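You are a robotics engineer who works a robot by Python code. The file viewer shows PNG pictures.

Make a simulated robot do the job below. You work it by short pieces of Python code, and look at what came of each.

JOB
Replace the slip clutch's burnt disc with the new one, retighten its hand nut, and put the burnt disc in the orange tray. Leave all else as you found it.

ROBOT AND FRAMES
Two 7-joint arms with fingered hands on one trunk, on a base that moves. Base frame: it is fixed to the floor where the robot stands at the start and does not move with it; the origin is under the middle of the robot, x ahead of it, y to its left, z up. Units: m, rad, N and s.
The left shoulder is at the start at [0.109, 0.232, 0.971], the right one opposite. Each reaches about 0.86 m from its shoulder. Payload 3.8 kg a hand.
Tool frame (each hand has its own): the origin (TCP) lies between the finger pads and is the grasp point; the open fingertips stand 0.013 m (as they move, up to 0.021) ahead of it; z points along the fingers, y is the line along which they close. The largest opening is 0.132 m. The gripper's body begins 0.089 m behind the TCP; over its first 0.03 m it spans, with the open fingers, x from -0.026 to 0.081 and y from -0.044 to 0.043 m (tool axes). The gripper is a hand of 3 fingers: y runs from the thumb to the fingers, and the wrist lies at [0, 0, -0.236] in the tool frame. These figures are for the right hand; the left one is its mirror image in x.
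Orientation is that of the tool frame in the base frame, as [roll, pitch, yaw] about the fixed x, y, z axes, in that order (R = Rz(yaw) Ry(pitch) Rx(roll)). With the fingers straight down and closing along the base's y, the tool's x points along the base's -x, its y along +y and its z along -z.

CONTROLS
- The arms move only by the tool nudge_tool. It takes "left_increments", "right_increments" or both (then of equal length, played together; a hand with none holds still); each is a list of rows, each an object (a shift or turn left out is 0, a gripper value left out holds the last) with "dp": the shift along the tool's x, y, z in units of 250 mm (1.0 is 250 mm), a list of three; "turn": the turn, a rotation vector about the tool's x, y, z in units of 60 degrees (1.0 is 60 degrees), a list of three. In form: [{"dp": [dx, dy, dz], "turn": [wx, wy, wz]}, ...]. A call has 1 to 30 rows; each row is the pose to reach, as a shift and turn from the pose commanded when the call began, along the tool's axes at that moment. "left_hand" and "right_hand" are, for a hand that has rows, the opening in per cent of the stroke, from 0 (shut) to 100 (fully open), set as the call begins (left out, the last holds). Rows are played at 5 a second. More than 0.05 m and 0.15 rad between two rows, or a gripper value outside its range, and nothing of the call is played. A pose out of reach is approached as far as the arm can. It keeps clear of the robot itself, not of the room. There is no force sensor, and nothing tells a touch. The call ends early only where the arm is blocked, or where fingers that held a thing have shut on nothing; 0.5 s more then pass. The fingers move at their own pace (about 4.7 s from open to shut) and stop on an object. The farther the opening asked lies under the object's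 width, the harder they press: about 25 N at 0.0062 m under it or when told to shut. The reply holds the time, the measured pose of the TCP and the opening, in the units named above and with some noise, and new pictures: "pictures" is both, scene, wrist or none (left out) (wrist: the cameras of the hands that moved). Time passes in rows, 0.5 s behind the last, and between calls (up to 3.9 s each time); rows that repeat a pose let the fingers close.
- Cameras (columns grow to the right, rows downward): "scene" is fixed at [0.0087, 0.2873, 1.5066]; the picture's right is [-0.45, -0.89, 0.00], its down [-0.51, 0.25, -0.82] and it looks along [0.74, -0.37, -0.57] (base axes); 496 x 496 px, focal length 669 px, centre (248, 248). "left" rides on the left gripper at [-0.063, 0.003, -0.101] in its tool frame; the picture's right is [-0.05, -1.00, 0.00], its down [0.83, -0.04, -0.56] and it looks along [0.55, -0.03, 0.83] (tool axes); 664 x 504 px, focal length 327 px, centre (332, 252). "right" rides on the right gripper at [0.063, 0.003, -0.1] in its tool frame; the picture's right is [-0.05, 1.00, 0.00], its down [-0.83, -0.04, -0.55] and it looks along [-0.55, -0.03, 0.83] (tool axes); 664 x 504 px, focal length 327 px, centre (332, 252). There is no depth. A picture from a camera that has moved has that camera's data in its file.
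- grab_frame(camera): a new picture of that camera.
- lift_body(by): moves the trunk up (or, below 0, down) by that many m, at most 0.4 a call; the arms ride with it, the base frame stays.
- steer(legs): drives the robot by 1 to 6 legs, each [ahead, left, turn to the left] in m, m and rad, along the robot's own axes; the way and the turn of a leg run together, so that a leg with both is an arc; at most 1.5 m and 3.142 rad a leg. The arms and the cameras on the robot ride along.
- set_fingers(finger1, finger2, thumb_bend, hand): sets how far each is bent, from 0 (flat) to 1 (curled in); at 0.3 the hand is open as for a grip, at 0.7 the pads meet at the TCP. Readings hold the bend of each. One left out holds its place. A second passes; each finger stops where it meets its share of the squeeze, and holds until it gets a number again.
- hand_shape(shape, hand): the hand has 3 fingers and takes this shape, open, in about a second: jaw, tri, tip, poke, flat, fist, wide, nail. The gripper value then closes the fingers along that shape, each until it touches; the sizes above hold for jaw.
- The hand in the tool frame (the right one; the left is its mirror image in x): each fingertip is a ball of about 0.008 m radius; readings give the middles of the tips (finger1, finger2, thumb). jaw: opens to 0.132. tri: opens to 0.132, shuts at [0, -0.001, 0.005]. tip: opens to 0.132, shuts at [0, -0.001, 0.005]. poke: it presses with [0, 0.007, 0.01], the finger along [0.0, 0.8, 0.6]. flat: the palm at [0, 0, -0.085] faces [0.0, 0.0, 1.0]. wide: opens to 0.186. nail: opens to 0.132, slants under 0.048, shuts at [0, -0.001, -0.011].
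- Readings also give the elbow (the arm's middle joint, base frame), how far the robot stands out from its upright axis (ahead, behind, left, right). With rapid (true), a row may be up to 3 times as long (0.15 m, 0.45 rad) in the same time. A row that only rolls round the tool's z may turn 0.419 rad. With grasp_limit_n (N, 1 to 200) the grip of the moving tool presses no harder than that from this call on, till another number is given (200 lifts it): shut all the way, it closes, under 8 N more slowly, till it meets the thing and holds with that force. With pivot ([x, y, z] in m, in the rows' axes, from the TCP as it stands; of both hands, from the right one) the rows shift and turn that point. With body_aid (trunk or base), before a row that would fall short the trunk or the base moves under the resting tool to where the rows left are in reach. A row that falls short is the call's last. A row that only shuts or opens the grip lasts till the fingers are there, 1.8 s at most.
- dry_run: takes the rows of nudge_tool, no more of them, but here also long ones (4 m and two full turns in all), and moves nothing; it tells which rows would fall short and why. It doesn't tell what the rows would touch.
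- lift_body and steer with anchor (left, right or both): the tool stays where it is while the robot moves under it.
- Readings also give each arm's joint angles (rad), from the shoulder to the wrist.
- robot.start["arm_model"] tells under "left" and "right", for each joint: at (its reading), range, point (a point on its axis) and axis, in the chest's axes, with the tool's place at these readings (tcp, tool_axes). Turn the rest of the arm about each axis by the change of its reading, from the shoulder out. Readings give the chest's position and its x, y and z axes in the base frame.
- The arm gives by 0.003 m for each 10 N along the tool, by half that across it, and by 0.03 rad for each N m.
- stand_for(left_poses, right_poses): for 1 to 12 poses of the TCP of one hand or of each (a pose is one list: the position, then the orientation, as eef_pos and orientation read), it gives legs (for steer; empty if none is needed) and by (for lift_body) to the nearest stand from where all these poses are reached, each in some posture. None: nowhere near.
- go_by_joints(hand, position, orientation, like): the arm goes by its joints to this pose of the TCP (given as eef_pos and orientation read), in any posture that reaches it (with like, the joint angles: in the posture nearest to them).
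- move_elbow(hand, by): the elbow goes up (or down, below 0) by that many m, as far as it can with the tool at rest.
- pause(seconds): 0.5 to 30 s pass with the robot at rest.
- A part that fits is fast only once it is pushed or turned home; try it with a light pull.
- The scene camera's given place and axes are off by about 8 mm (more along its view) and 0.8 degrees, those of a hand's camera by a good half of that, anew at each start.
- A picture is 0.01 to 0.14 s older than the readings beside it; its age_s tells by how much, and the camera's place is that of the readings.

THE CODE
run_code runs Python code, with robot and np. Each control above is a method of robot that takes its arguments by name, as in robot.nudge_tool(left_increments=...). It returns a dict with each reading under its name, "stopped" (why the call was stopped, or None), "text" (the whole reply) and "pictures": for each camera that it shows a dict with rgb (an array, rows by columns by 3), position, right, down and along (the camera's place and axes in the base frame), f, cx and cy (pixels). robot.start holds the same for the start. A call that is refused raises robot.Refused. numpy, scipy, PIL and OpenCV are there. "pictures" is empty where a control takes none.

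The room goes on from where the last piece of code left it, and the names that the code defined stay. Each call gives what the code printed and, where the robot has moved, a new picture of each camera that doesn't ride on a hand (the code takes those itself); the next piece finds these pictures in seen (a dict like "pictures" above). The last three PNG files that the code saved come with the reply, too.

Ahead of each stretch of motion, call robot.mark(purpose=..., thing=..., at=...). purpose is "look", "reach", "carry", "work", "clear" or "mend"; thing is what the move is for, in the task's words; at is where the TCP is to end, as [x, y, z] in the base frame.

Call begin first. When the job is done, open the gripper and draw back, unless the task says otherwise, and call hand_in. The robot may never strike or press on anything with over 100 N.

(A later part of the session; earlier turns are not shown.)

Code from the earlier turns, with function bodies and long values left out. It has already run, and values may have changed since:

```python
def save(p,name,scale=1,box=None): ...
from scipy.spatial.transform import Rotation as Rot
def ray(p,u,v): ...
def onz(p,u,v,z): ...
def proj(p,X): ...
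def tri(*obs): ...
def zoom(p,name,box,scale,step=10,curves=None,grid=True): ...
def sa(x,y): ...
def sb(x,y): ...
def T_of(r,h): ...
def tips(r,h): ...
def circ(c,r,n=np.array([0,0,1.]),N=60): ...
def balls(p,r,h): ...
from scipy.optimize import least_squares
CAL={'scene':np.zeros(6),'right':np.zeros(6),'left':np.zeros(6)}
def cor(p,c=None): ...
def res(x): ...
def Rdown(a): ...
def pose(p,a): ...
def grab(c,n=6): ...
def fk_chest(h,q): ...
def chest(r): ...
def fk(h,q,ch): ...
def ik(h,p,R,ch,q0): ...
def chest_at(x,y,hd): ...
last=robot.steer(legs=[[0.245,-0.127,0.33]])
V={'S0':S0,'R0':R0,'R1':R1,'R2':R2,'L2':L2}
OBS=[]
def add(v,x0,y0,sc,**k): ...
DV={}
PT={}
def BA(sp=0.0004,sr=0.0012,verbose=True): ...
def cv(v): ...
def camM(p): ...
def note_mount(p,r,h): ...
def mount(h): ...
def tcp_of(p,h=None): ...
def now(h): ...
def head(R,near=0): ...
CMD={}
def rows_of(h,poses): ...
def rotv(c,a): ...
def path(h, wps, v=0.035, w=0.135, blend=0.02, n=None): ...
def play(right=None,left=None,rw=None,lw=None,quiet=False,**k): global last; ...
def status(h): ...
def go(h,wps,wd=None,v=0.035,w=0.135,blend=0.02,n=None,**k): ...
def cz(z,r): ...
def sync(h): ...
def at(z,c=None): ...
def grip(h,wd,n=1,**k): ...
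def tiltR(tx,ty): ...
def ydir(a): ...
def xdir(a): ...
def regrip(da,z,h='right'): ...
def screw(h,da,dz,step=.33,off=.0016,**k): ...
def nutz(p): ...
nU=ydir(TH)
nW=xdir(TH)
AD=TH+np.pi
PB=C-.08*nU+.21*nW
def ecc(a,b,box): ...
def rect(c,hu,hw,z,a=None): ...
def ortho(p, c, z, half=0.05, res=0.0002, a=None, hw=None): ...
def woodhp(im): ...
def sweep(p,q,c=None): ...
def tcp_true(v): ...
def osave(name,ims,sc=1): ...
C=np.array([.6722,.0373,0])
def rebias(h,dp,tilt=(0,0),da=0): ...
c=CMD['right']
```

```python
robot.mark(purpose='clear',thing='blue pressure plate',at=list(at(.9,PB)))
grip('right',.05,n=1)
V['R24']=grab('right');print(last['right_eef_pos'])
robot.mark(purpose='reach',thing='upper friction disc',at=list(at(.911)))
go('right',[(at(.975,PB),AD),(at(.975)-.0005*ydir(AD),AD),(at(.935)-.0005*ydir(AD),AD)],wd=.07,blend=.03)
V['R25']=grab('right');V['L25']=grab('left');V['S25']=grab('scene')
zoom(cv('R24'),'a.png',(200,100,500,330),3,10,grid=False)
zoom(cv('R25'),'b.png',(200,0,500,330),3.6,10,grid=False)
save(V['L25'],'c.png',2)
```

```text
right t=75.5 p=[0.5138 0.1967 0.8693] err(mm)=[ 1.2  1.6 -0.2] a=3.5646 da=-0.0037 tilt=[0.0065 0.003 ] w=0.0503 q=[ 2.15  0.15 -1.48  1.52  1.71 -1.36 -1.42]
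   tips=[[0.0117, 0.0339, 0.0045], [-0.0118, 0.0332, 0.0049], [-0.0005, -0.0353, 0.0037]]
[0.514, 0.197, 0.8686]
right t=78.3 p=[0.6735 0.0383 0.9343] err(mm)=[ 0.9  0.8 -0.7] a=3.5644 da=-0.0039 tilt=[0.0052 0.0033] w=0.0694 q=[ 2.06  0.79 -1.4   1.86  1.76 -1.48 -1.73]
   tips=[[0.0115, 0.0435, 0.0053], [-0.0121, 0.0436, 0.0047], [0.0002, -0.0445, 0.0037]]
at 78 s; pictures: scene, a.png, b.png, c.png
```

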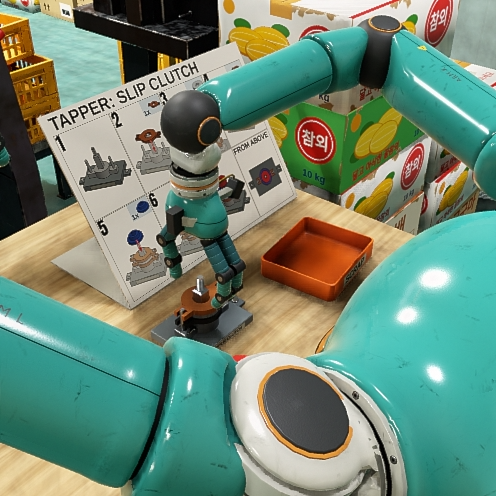

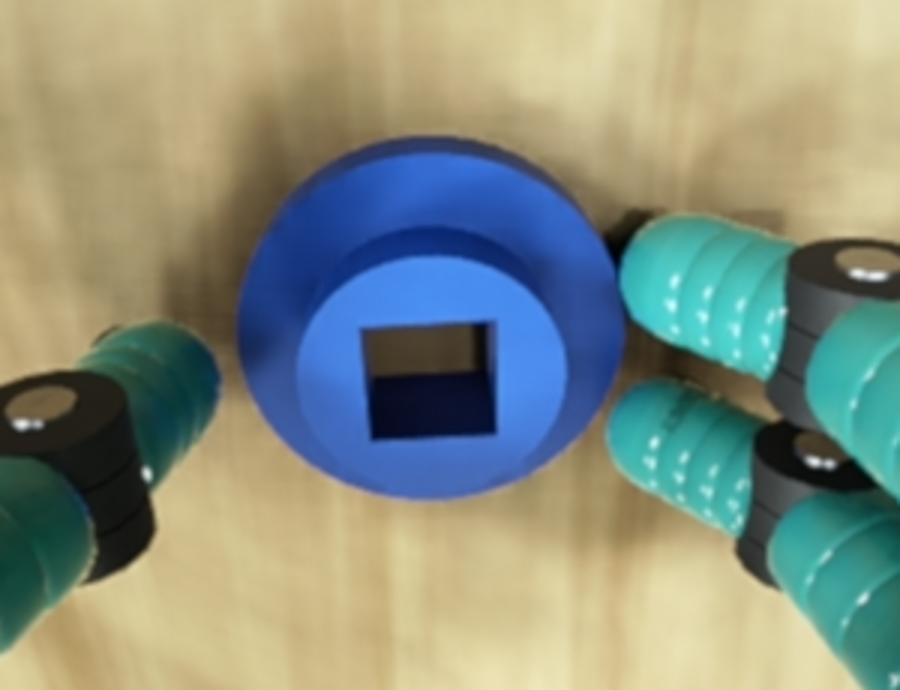

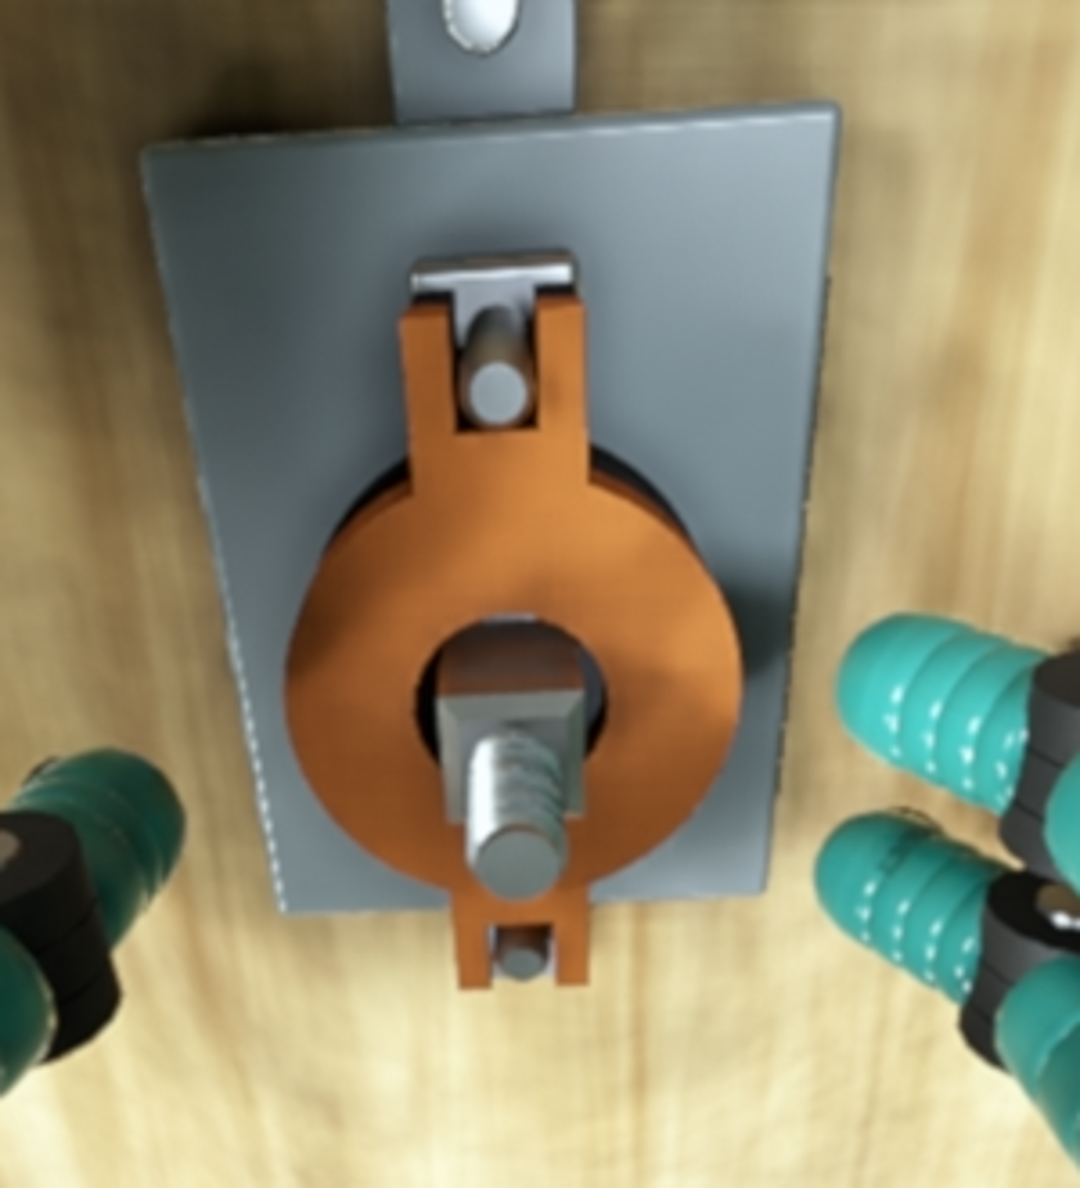

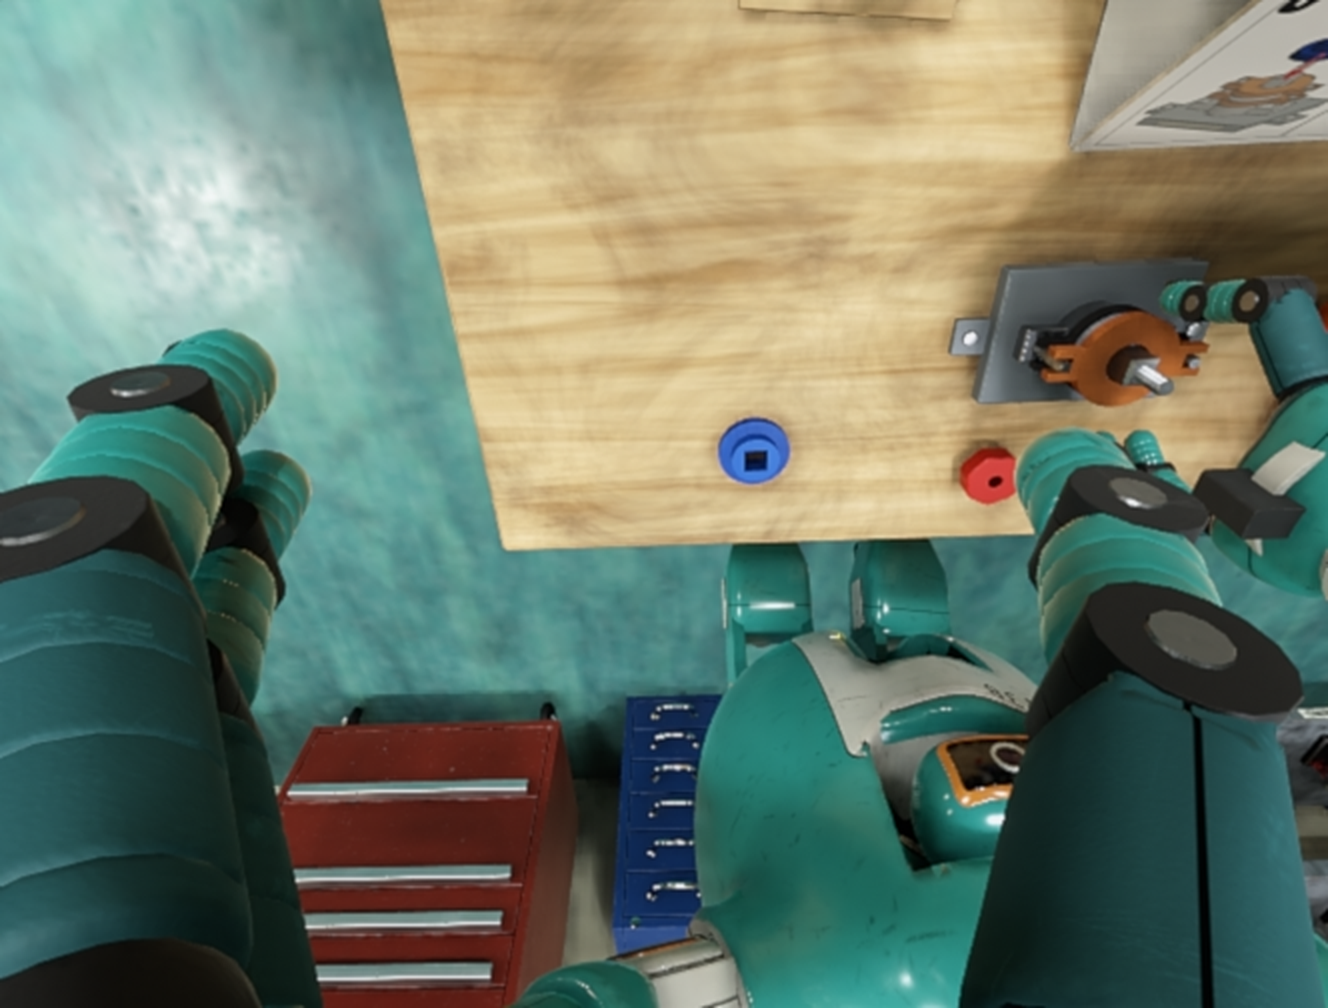

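```python
add('R25',200,0,3.6,BR=(140,154),FR=(841,112),BL=(280,913),FL=(768,892),pinR=(497,392),pinL=(521,961),stud=(516,862))
BA(sp=.001,sr=.004,verbose=False)
print(CAL,{k:PT[k] for k in['FL','FR','BL','BR','pinL','pinR','hole','stud']})
for v in['R18','R19','R21','R25']:
    t,R=tcp_true(v);print(v,t,R[:,2],head(R,AD)-AD,V[v]['rd']['right_eef_pos'],V[v]['rd']['right_orientation'])
print(CMD['right']['p'])
osave('a.png',[ortho(cv('R25'),C,.910,.035,.0001,hw=.05)])
osave('b.png',[ortho(cv('R24'),PB,.868,.03,.0001),ortho(cv('L25'),PB,.868,.03,.0001)])
osave('c.png',[ortho(cv('R25'),C,.9225,.015,.00005),ortho(cv('L25'),C,.9225,.015,.00005)])
```

```text
{'scene': array([-0.0069,  0.0145, -0.0011, -0.0096, -0.0036, -0.0045]), 'right': array([-0.0021,  0.0046, -0.0061, -0.0057, -0.0053, -0.0016]), 'left': array([ 0.0018,  0.0038,  0.0055, -0.0002, -0.0042, -0.0005])} {'FL': array([0.6074, 0.0728, 0.8639]), 'FR': array([ 0.6563, -0.0345,  0.8639]), 'BL': array([0.6876, 0.1093, 0.8641]), 'BR': array([0.7371, 0.0018, 0.8643]), 'pinL': array([0.6569, 0.0709, 0.9119]), 'pinR': array([0.6874, 0.0036, 0.912 ]), 'hole': array([0.6723, 0.0373, 0.9481]), 'stud': array([0.6722, 0.037 , 0.9451])}
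R18 [0.672  0.0357 0.966 ] [-0.0068  0.0009 -1.    ] 0.004809963075425472 [0.6719, 0.0378, 0.9659] [3.135, 0.003, -1.139]
R19 [0.674  0.0379 0.9293] [ 0.0052  0.0052 -1.    ] -0.000828500244820507 [0.6743, 0.0389, 0.9293] [-3.135, 0.001, -1.147]
R21 [0.6734 0.0384 0.9835] [ 0.0055  0.0016 -1.    ] -0.004165524996014192 [0.6743, 0.0396, 0.9848] [-3.136, -0.001, -1.149]
R25 [0.6732 0.0389 0.9346] [ 0.0061  0.0036 -1.    ] -0.0024708657850602833 [0.675, 0.0392, 0.9346] [-3.136, 0.0, -1.148]
[0.6727 0.0375 0.935 ]
at 78 s; pictures: a.png, b.png, c.png
```

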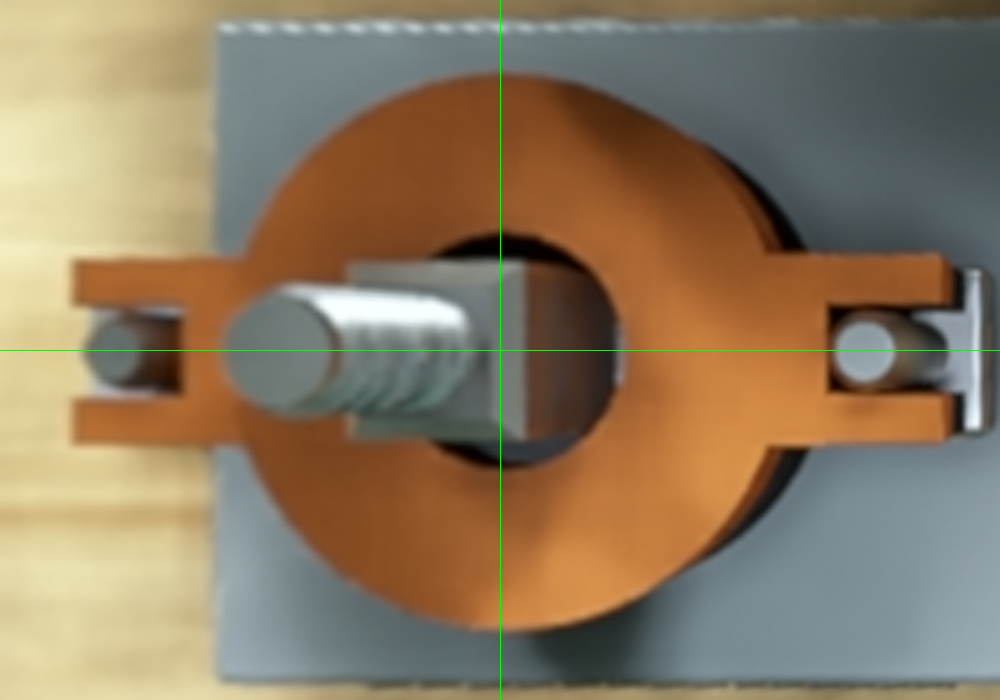

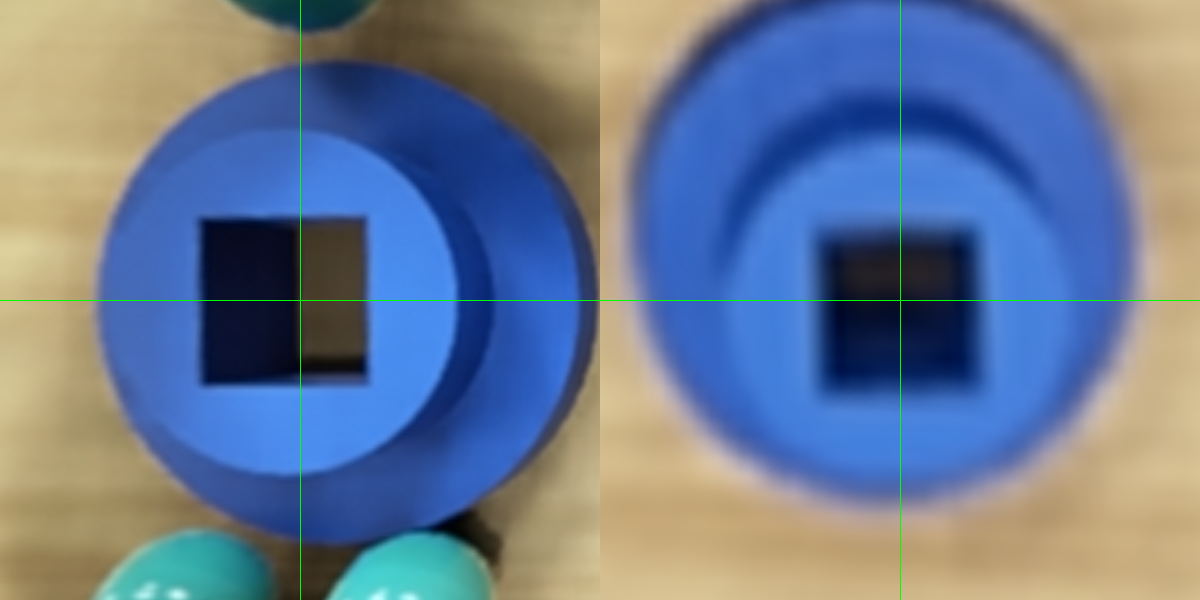

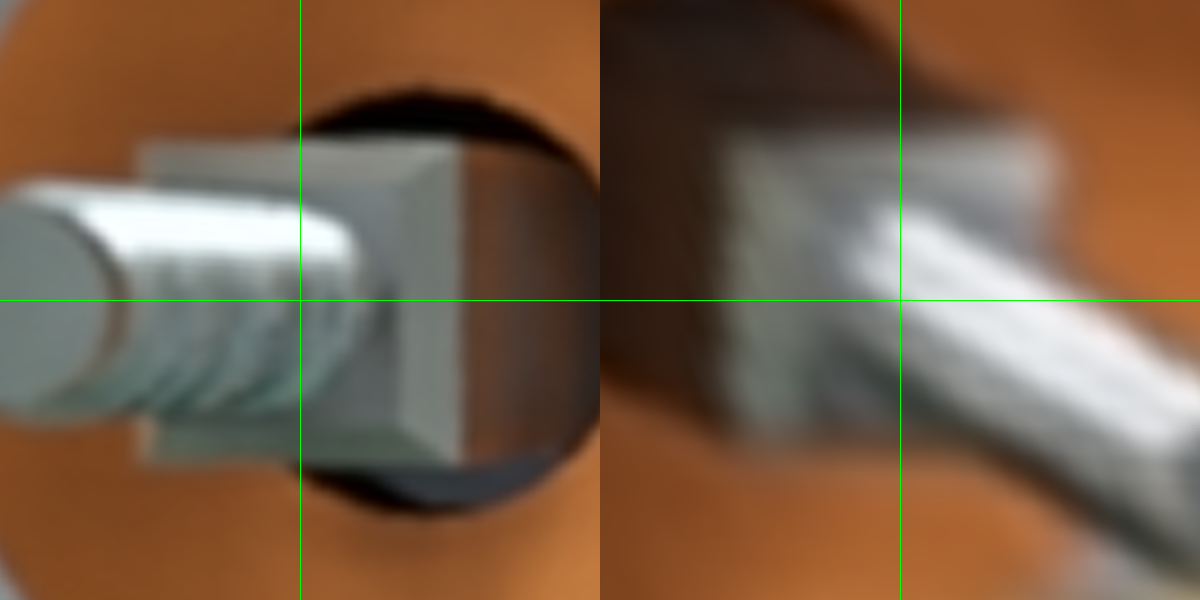

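```python
rebias('right',[.0006,.0008,-.0003],(.0027,.0017),-.001)
PB=PB+.001*nW-.0003*nU
go('right',[(at(.9103)-.0005*ydir(AD),AD)],v=.012,wd=.066)
grip('right',0.0)
V['R26']=grab('right');print(last['right_eef_pos'])
robot.mark(purpose='carry',thing='upper friction disc onto the blue plate on the bench',at=list(at(.878,PB)))
c=CMD['right']
go('right',[(at(.98,c['p']),AD)],v=.014)
V['R27']=grab('right');V['S27']=grab('scene')
zoom(cv('R26'),'a.png',(200,0,500,350),3,10,grid=False)
zoom(cv('R27'),'b.png',(200,0,500,350),3,10,grid=False)
zoom(cv('S27'),'c.png',(160,225,245,345),7,10,grid=False)
```

```text
right t=79.3 p=[0.6709 0.0385 0.9097] err(mm)=[-1.7  1.  -0.6] a=3.5649 da=-0.0034 tilt=[ 0.0014 -0.0046] w=0.0655 q=[ 2.02  0.78 -1.42  1.86  1.71 -1.46 -1.71]
   tips=[[0.012, 0.0401, 0.0044], [-0.0122, 0.0407, 0.005], [0.0005, -0.0421, 0.0032]]
right t=80.9 p=[0.6721 0.038  0.9107] err(mm)=[-0.5  0.5  0.4] a=3.5654 da=-0.0030 tilt=[ 0.0021 -0.004 ] w=0.0479 q=[ 2.02  0.78 -1.42  1.86  1.71 -1.46 -1.72]
   tips=[[0.0123, 0.032, 0.0054], [-0.0123, 0.0309, 0.0053], [0.0007, -0.0326, 0.0044]]
[0.6727, 0.0384, 0.91]
right t=82.7 p=[0.6723 0.0363 0.9796] err(mm)=[-0.3 -1.2 -0.4] a=3.5633 da=-0.0050 tilt=[ 0.0024 -0.0049] w=0.0479 q=[ 2.13  0.81 -1.35  1.83  1.84 -1.55 -1.74]
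   tips=[[0.0123, 0.032, 0.0054], [-0.0123, 0.0309, 0.0053], [0.0007, -0.0326, 0.0044]]
at 83 s; pictures: scene, a.png, b.png, c.png
```

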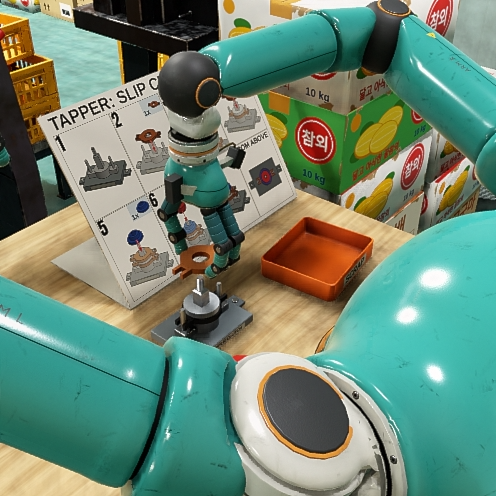

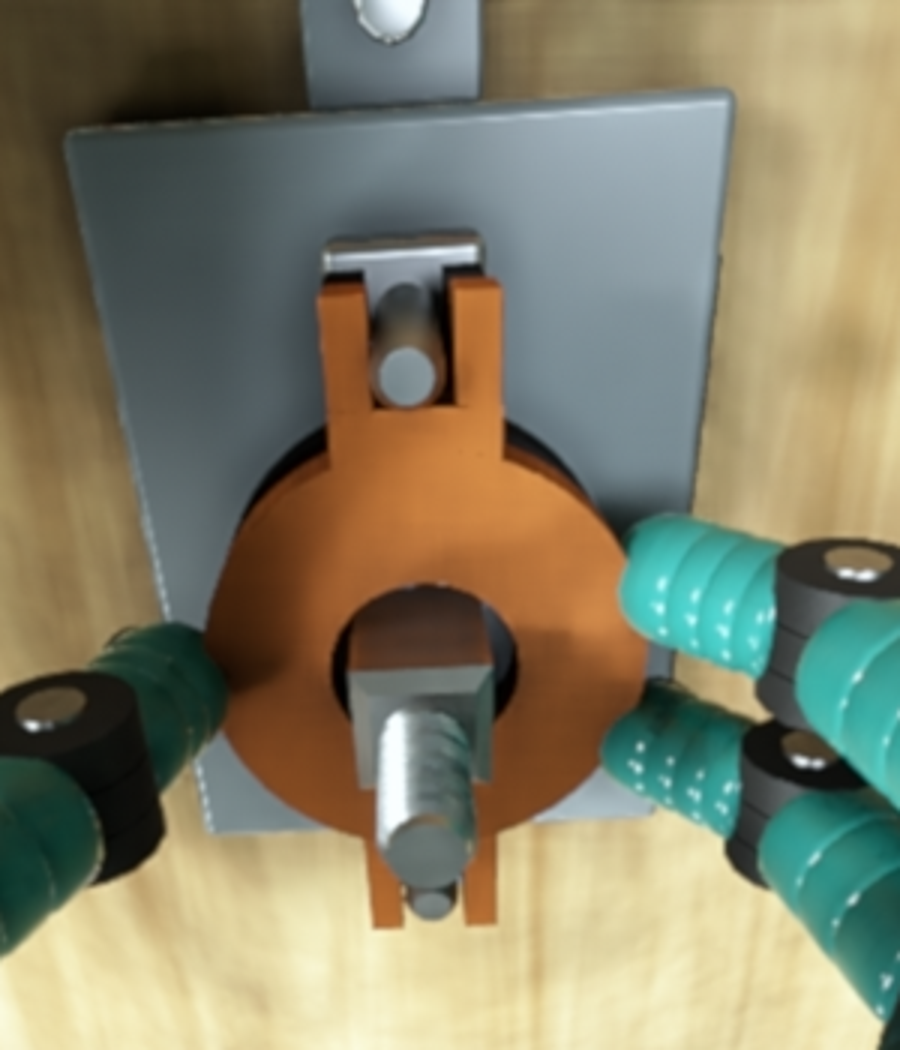

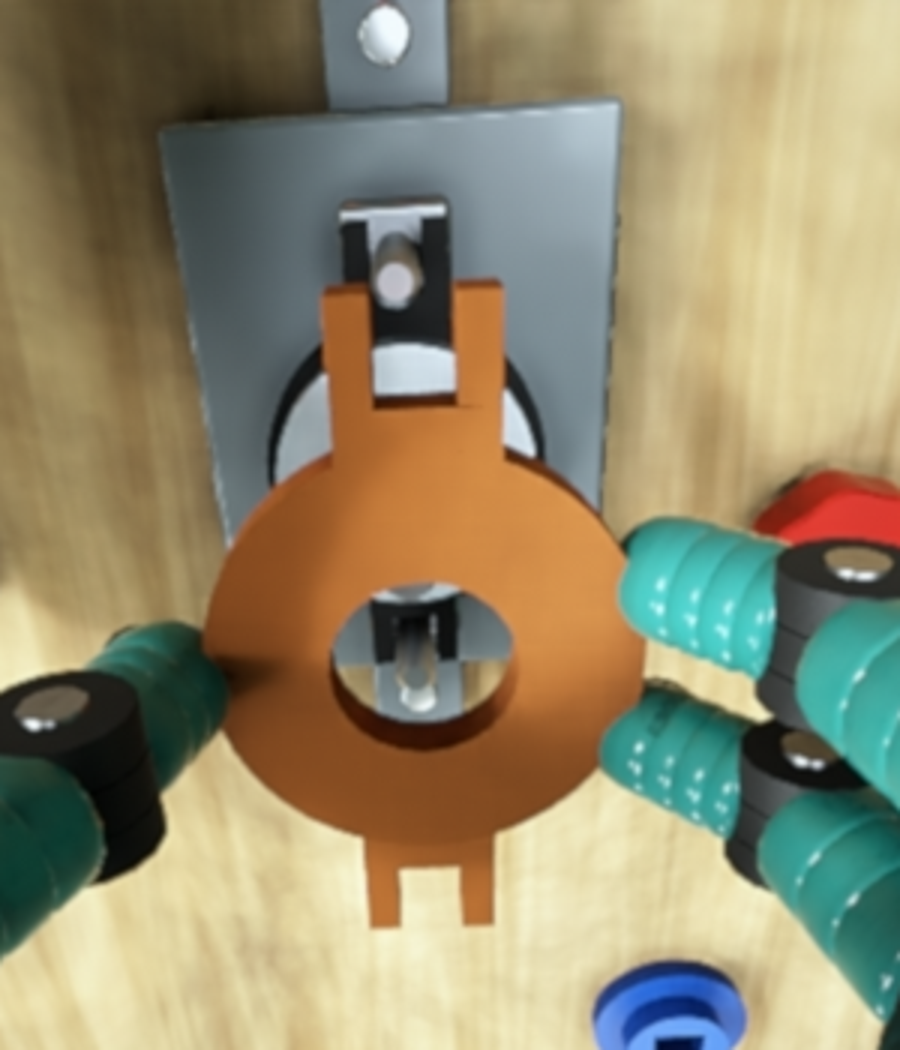

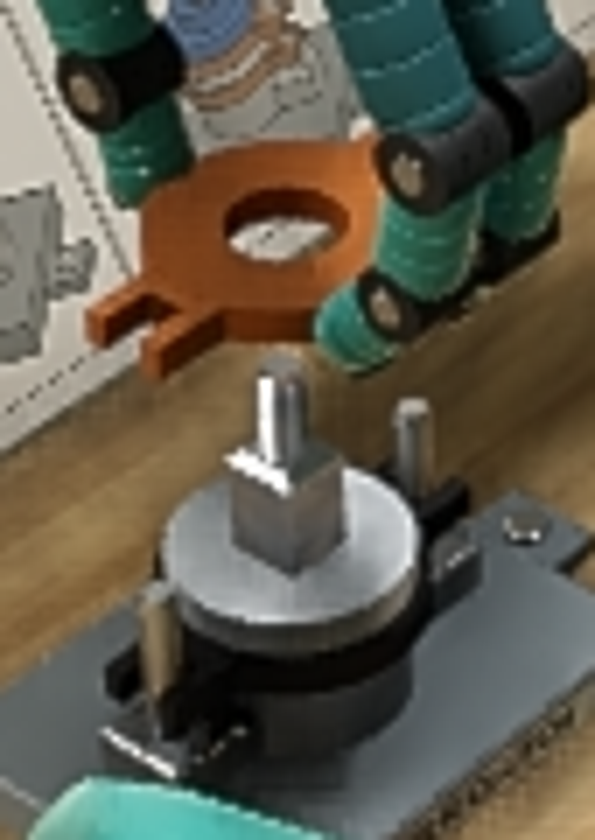

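```python
V['L27']=grab('left',10)
add('R27',200,0,3,BR=(159,134),FR=(623,104),boltR=(385,35),pinR=(396,284))
add('R26',200,0,3,BR=(64,139),FR=(735,96),BL=(208,833),pinR=(406,377),pinL=(431,905),stud=(427,853))
zoom(cv('L27'),'a.png',(540,130,664,260),9,10,grid=False,curves=balls(cv('L27'),last,'right'))
zoom(cv('S27'),'b.png',(165,225,245,285),15,10,grid=False,curves=balls(cv('S27'),last,'right')+[cz(.978,.028),cz(.970,.028)])
zoom(cv('S13'),'c.png',(160,220,245,270),15,10,grid=False,curves=balls(cv('S13'),V['S13']['rd'],'right'))
```

```text
at 83 s; pictures: a.png, b.png, c.png
```

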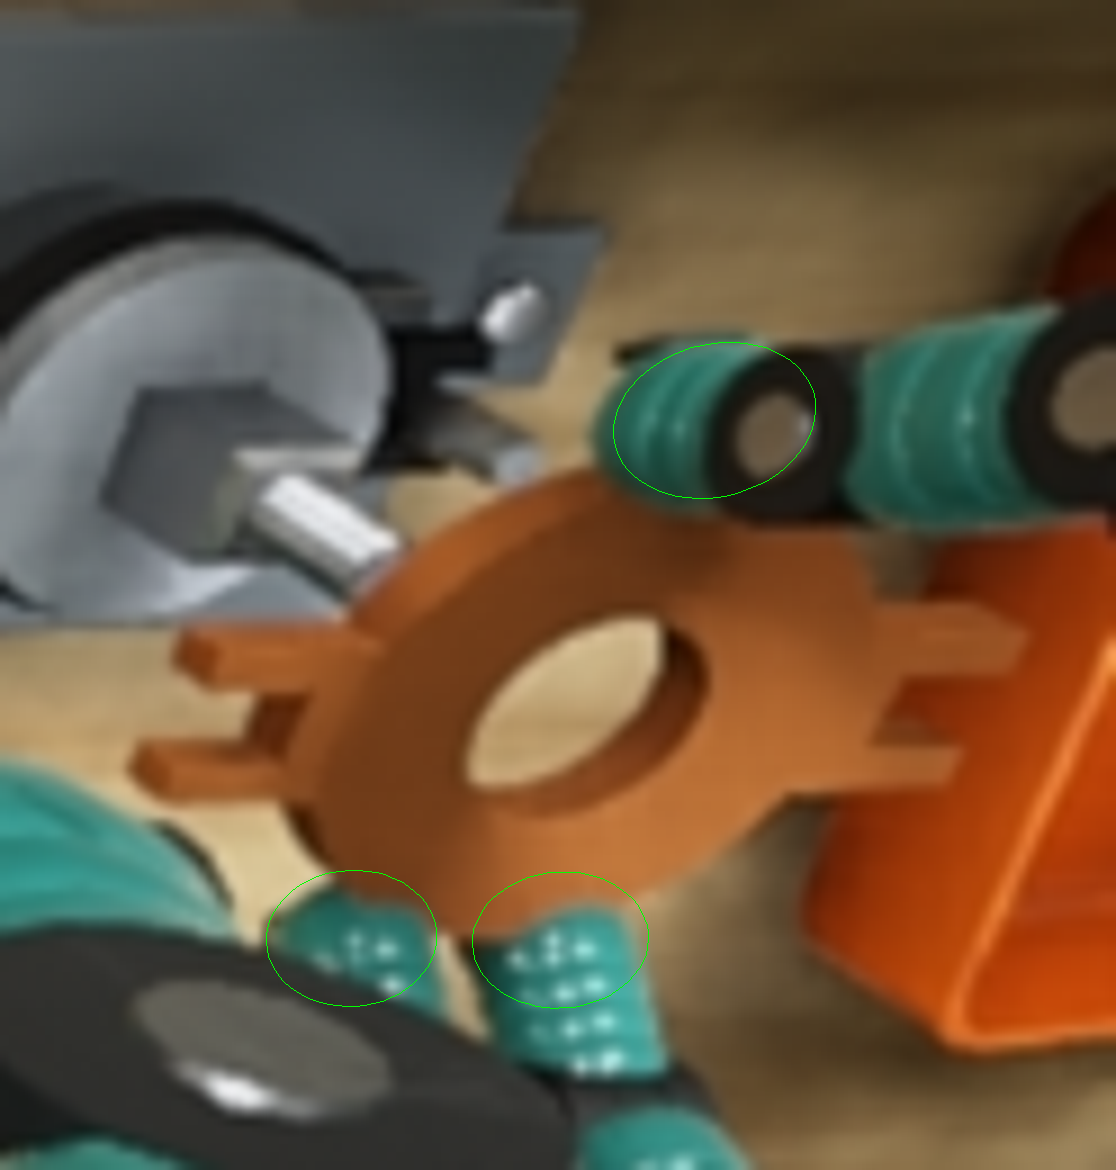

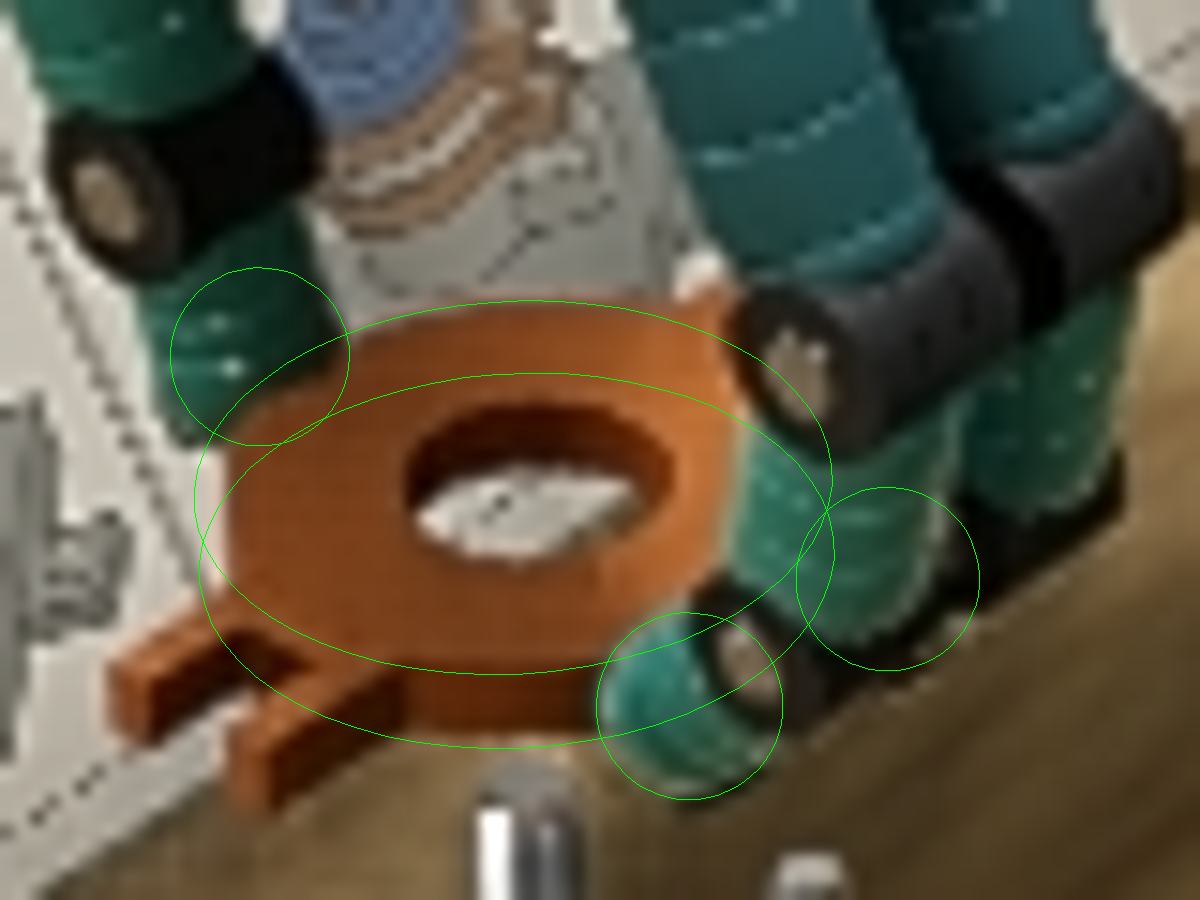

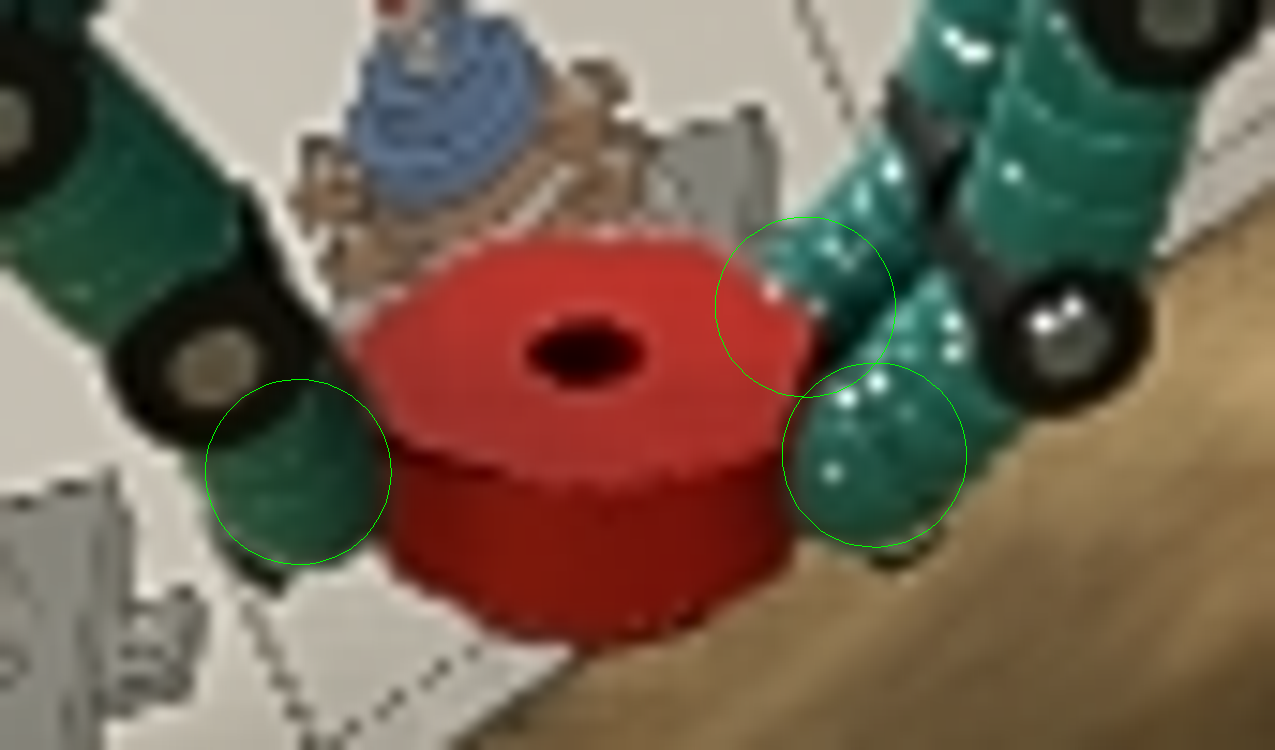

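```python
PBc=PB-np.array([.0008,.001,0])-.0005*ydir(AD)
go('right',[(at(.978,C-.02*nU+.07*nW),AD),(at(.91,PBc),AD),(at(.884,PBc),AD)],v=.032,blend=.025,quiet=True)
V['R28']=grab('right',3)
go('right',[(at(.877,PBc),AD)],v=.006)
V['R29']=grab('right');print(last['right_eef_pos'])
V['L29']=grab('left')
zoom(cv('R28'),'a.png',(200,70,500,330),3,10,grid=False)
zoom(cv('R29'),'b.png',(200,70,500,330),3,10,grid=False)
```

```text
right t=85.9 p=[0.5117 0.1963 0.8777] err(mm)=[0.1 1.1 0.7] a=3.5636 da=-0.0047 tilt=[ 0.0022 -0.0041] w=0.0479 q=[ 2.15  0.15 -1.46  1.52  1.71 -1.4  -1.42]
   tips=[[0.0123, 0.032, 0.0054], [-0.0123, 0.0309, 0.0053], [0.0007, -0.0326, 0.0044]]
[0.5116, 0.1952, 0.8784]
at 86 s; pictures: scene, a.png, b.png
```

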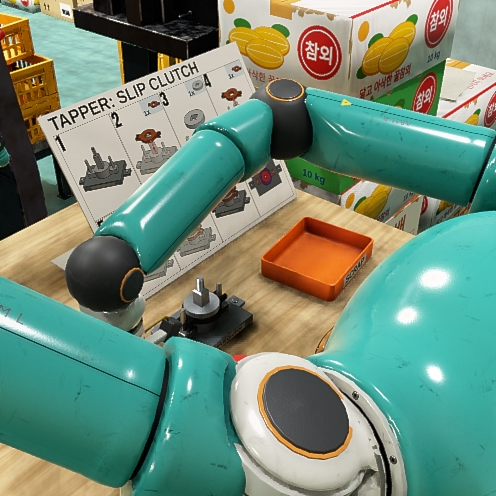

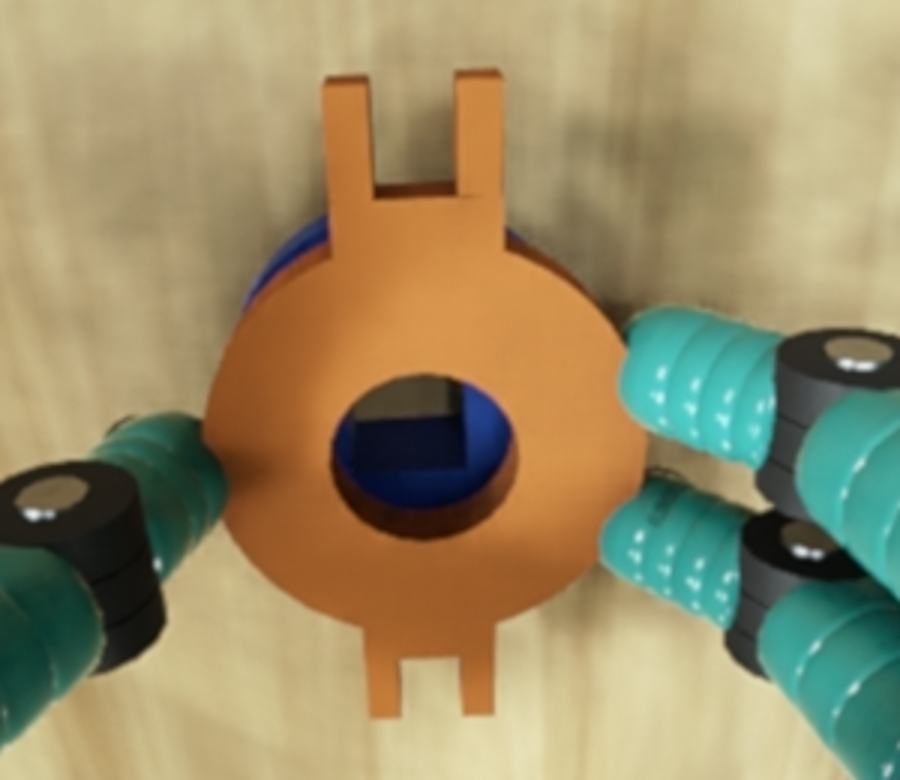

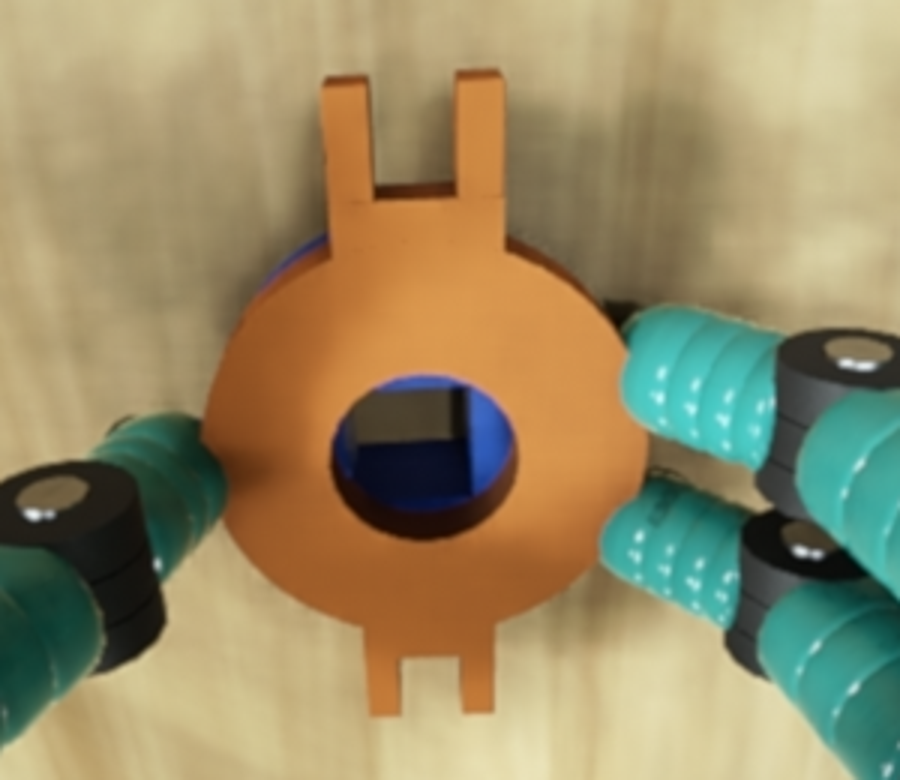

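```python
robot.mark(purpose='clear',thing='upper friction disc',at=list(at(.91,PB)))
grip('right',.066,n=1)
V['R30']=grab('right');print(last['right_eef_pos'])
robot.mark(purpose='reach',thing='steel plate',at=list(at(.904)))
Cg=C-.0005*ydir(AD)
go('right',[(at(.972,PBc),AD),(at(.972,Cg),AD),(at(.925,Cg),AD)],wd=.066,blend=.03)
V['R31']=grab('right');V['L31']=grab('left');V['S31']=grab('scene')
zoom(cv('R30'),'a.png',(200,70,500,330),3,10,grid=False)
zoom(cv('R31'),'b.png',(200,0,500,330),3.6,10,grid=False)
zoom(cv('S31'),'c.png',(160,255,245,345),11,10,grid=False,curves=[cz(.9008,.025),cz(.8928,.025),cz(.8848,.028)])
```

```text
right t=87.0 p=[0.5112 0.1935 0.8766] err(mm)=[-0.4 -1.7 -0.4] a=3.5661 da=-0.0023 tilt=[ 0.0034 -0.0053] w=0.0649 q=[ 2.14  0.15 -1.46  1.52  1.71 -1.4  -1.42]
   tips=[[0.012, 0.041, 0.0051], [-0.0116, 0.0402, 0.0042], [-0.0007, -0.0419, 0.0039]]
[0.512, 0.1966, 0.8765]
right t=89.8 p=[0.6733 0.0377 0.9238] err(mm)=[ 0.7  0.2 -1.2] a=3.5643 da=-0.0040 tilt=[ 0.0016 -0.0052] w=0.0656 q=[ 2.03  0.79 -1.4   1.86  1.73 -1.48 -1.72]
   tips=[[0.012, 0.041, 0.0051], [-0.0126, 0.0416, 0.0048], [-0.0007, -0.0419, 0.0039]]
at 90 s; pictures: scene, a.png, b.png, c.png
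```

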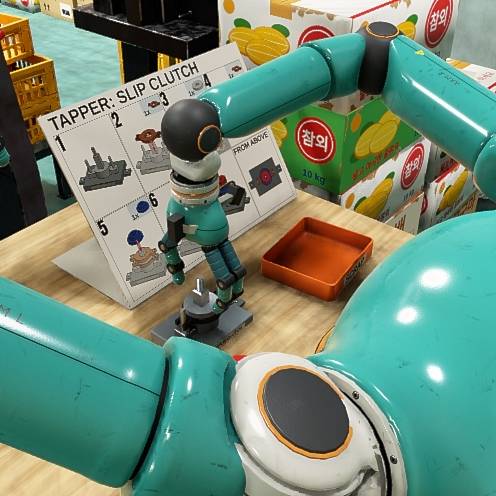

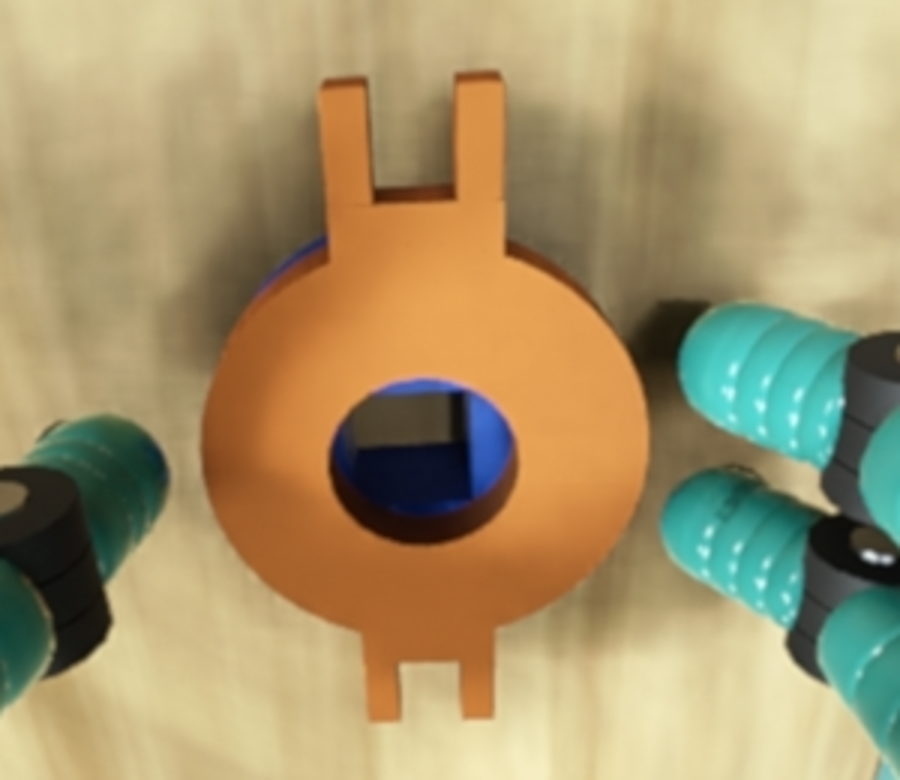

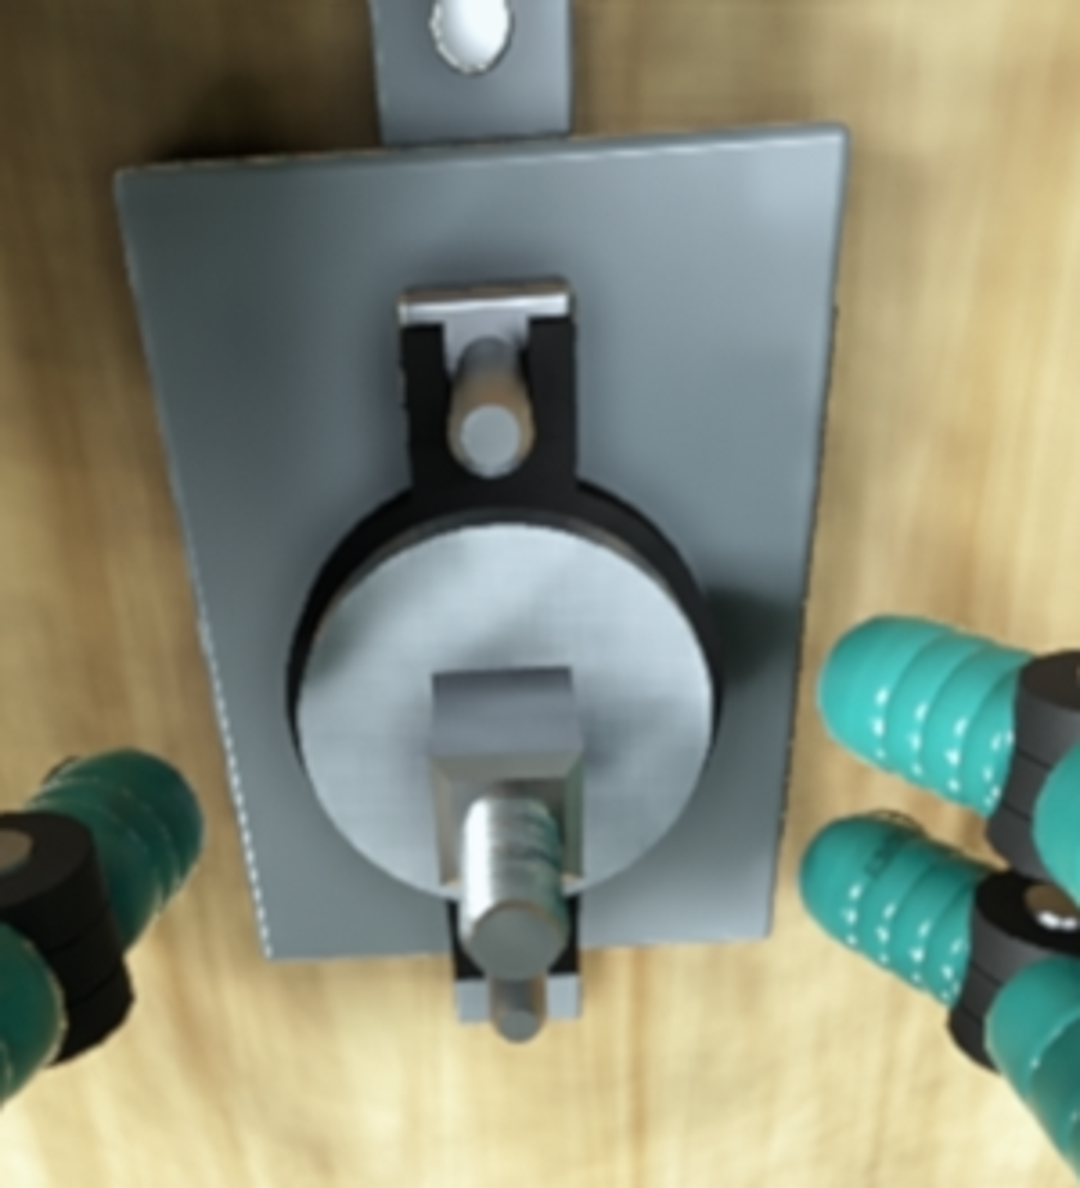

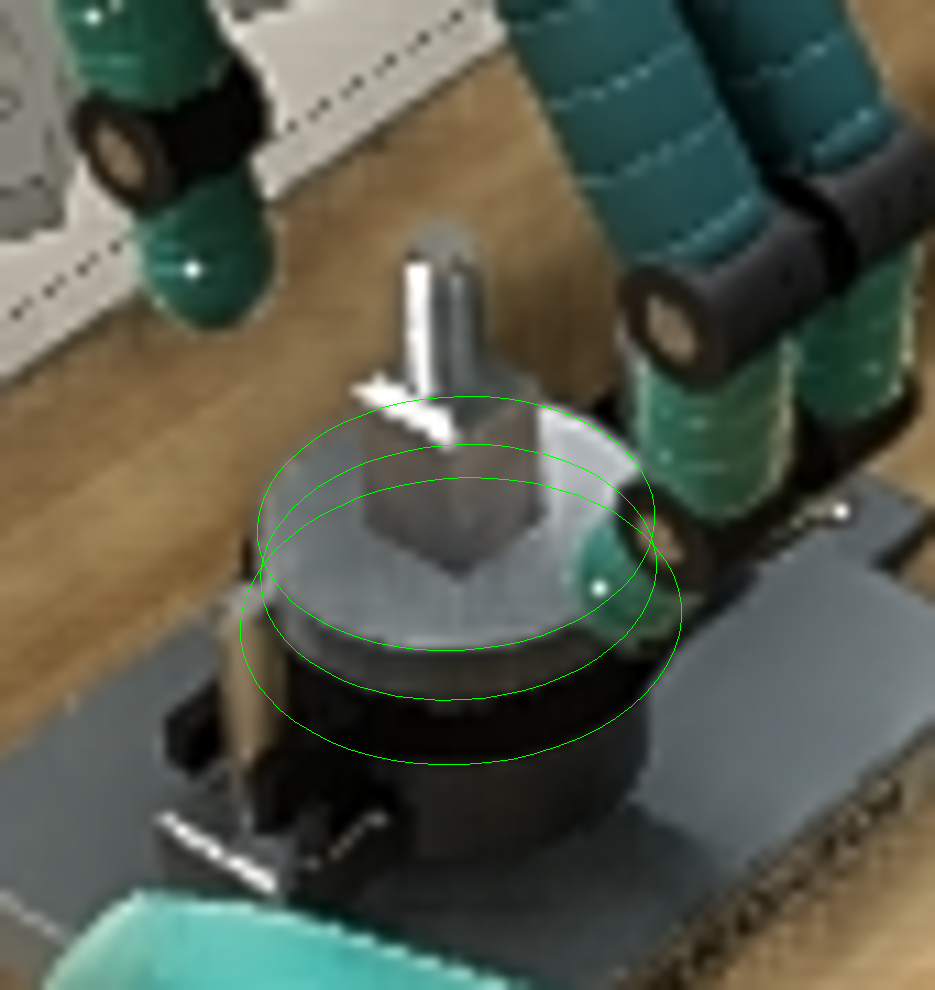

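```python
def pnp(v,sp=.001,sr=.003):
    ob=[(PT[n],(a,b)) for w,n,a,b in OBS if w==v and n in PT];X=np.array([o[0] for o in ob]);uv=np.array([o[1] for o in ob])
    f=lambda d:np.r_[(proj(cor(V[v],CAL[V[v]['cam']]+d),X)-uv).ravel()/.35,d/np.r_[[sp]*3,[sr]*3]]
    s=least_squares(f,np.zeros(6),x_scale=.001);DV[v]=s.x;t,R=tcp_true(v)
    print(v,'tcp',t,'tilt',R[:2,2],'da',round(head(R,AD)-AD,4),'res',(s.fun[:-6]*.35).round(1));return t,R
add('R31',200,0,3.6,BR=(114,180),FR=(850,133),BL=(266,959),FL=(771,937),pinR=(491,437),pinL=(518,1022),stud=(515,941),boltR=(471,25))
t,R=pnp('R31');print((t-CMD['right']['p'])*1e3)
go('right',[(at(.9037,Cg),AD)],v=.012,wd=.062)
grip('right',0.0,grasp_limit_n=12)
V['R32']=grab('right');print(last['right_eef_pos'])
robot.mark(purpose='carry',thing='steel plate onto the parts on the bench',at=list(at(.887,PB)))
c=CMD['right']
go('right',[(at(.935,c['p']),AD)],v=.009)
V['R33']=grab('right');V['S33']=grab('scene')
zoom(cv('R32'),'a.png',(200,0,500,350),3,10,grid=False)
zoom(cv('R33'),'b.png',(200,0,500,350),3,10,grid=False)
zoom(cv('S33'),'c.png',(160,225,245,345),7,10,grid=False)
```

```text
R31 tcp [0.6735 0.0371 0.9241] tilt [ 0.0007 -0.0046] da -0.0034 res [ 0.  -0.3 -0.6 -0.1  0.9  0.1 -0.7  0.   0.1 -0.2  0.2  0.6 -0.2  0.   0.4  0.1]
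[ 0.8563 -0.4504 -0.9408]
right t=91.0 p=[0.6735 0.0371 0.9037] err(mm)=[ 0.8 -0.4  0. ] a=3.5626 da=-0.0057 tilt=[ 0.0009 -0.0053] w=0.0619 q=[ 2.    0.78 -1.41  1.86  1.69 -1.46 -1.72]
   tips=[[0.0123, 0.0389, 0.0052], [-0.0123, 0.0391, 0.0056], [0.0005, -0.0404, 0.004]]
right t=93.1 p=[0.6734 0.0371 0.9036] err(mm)=[ 0.8 -0.4 -0.1] a=3.5621 da=-0.0062 tilt=[ 0.0022 -0.0047] w=0.0431 q=[ 2.    0.78 -1.41  1.87  1.69 -1.46 -1.71]
   tips=[[0.0125, 0.0288, 0.0046], [-0.0121, 0.0288, 0.0056], [-0.0004, -0.0303, 0.004]]
[0.6735, 0.0384, 0.9037]
right t=94.6 p=[0.6711 0.0385 0.9349] err(mm)=[-1.6  1.  -0.1] a=3.5655 da=-0.0029 tilt=[ 0.0036 -0.006 ] w=0.0426 q=[ 2.04  0.79 -1.37  1.86  1.75 -1.51 -1.72]
   tips=[[0.0125, 0.0288, 0.0046], [-0.0121, 0.0288, 0.0056], [-0.0005, -0.0308, 0.0043]]
at 95 s; pictures: scene, a.png, b.png, c.png
```

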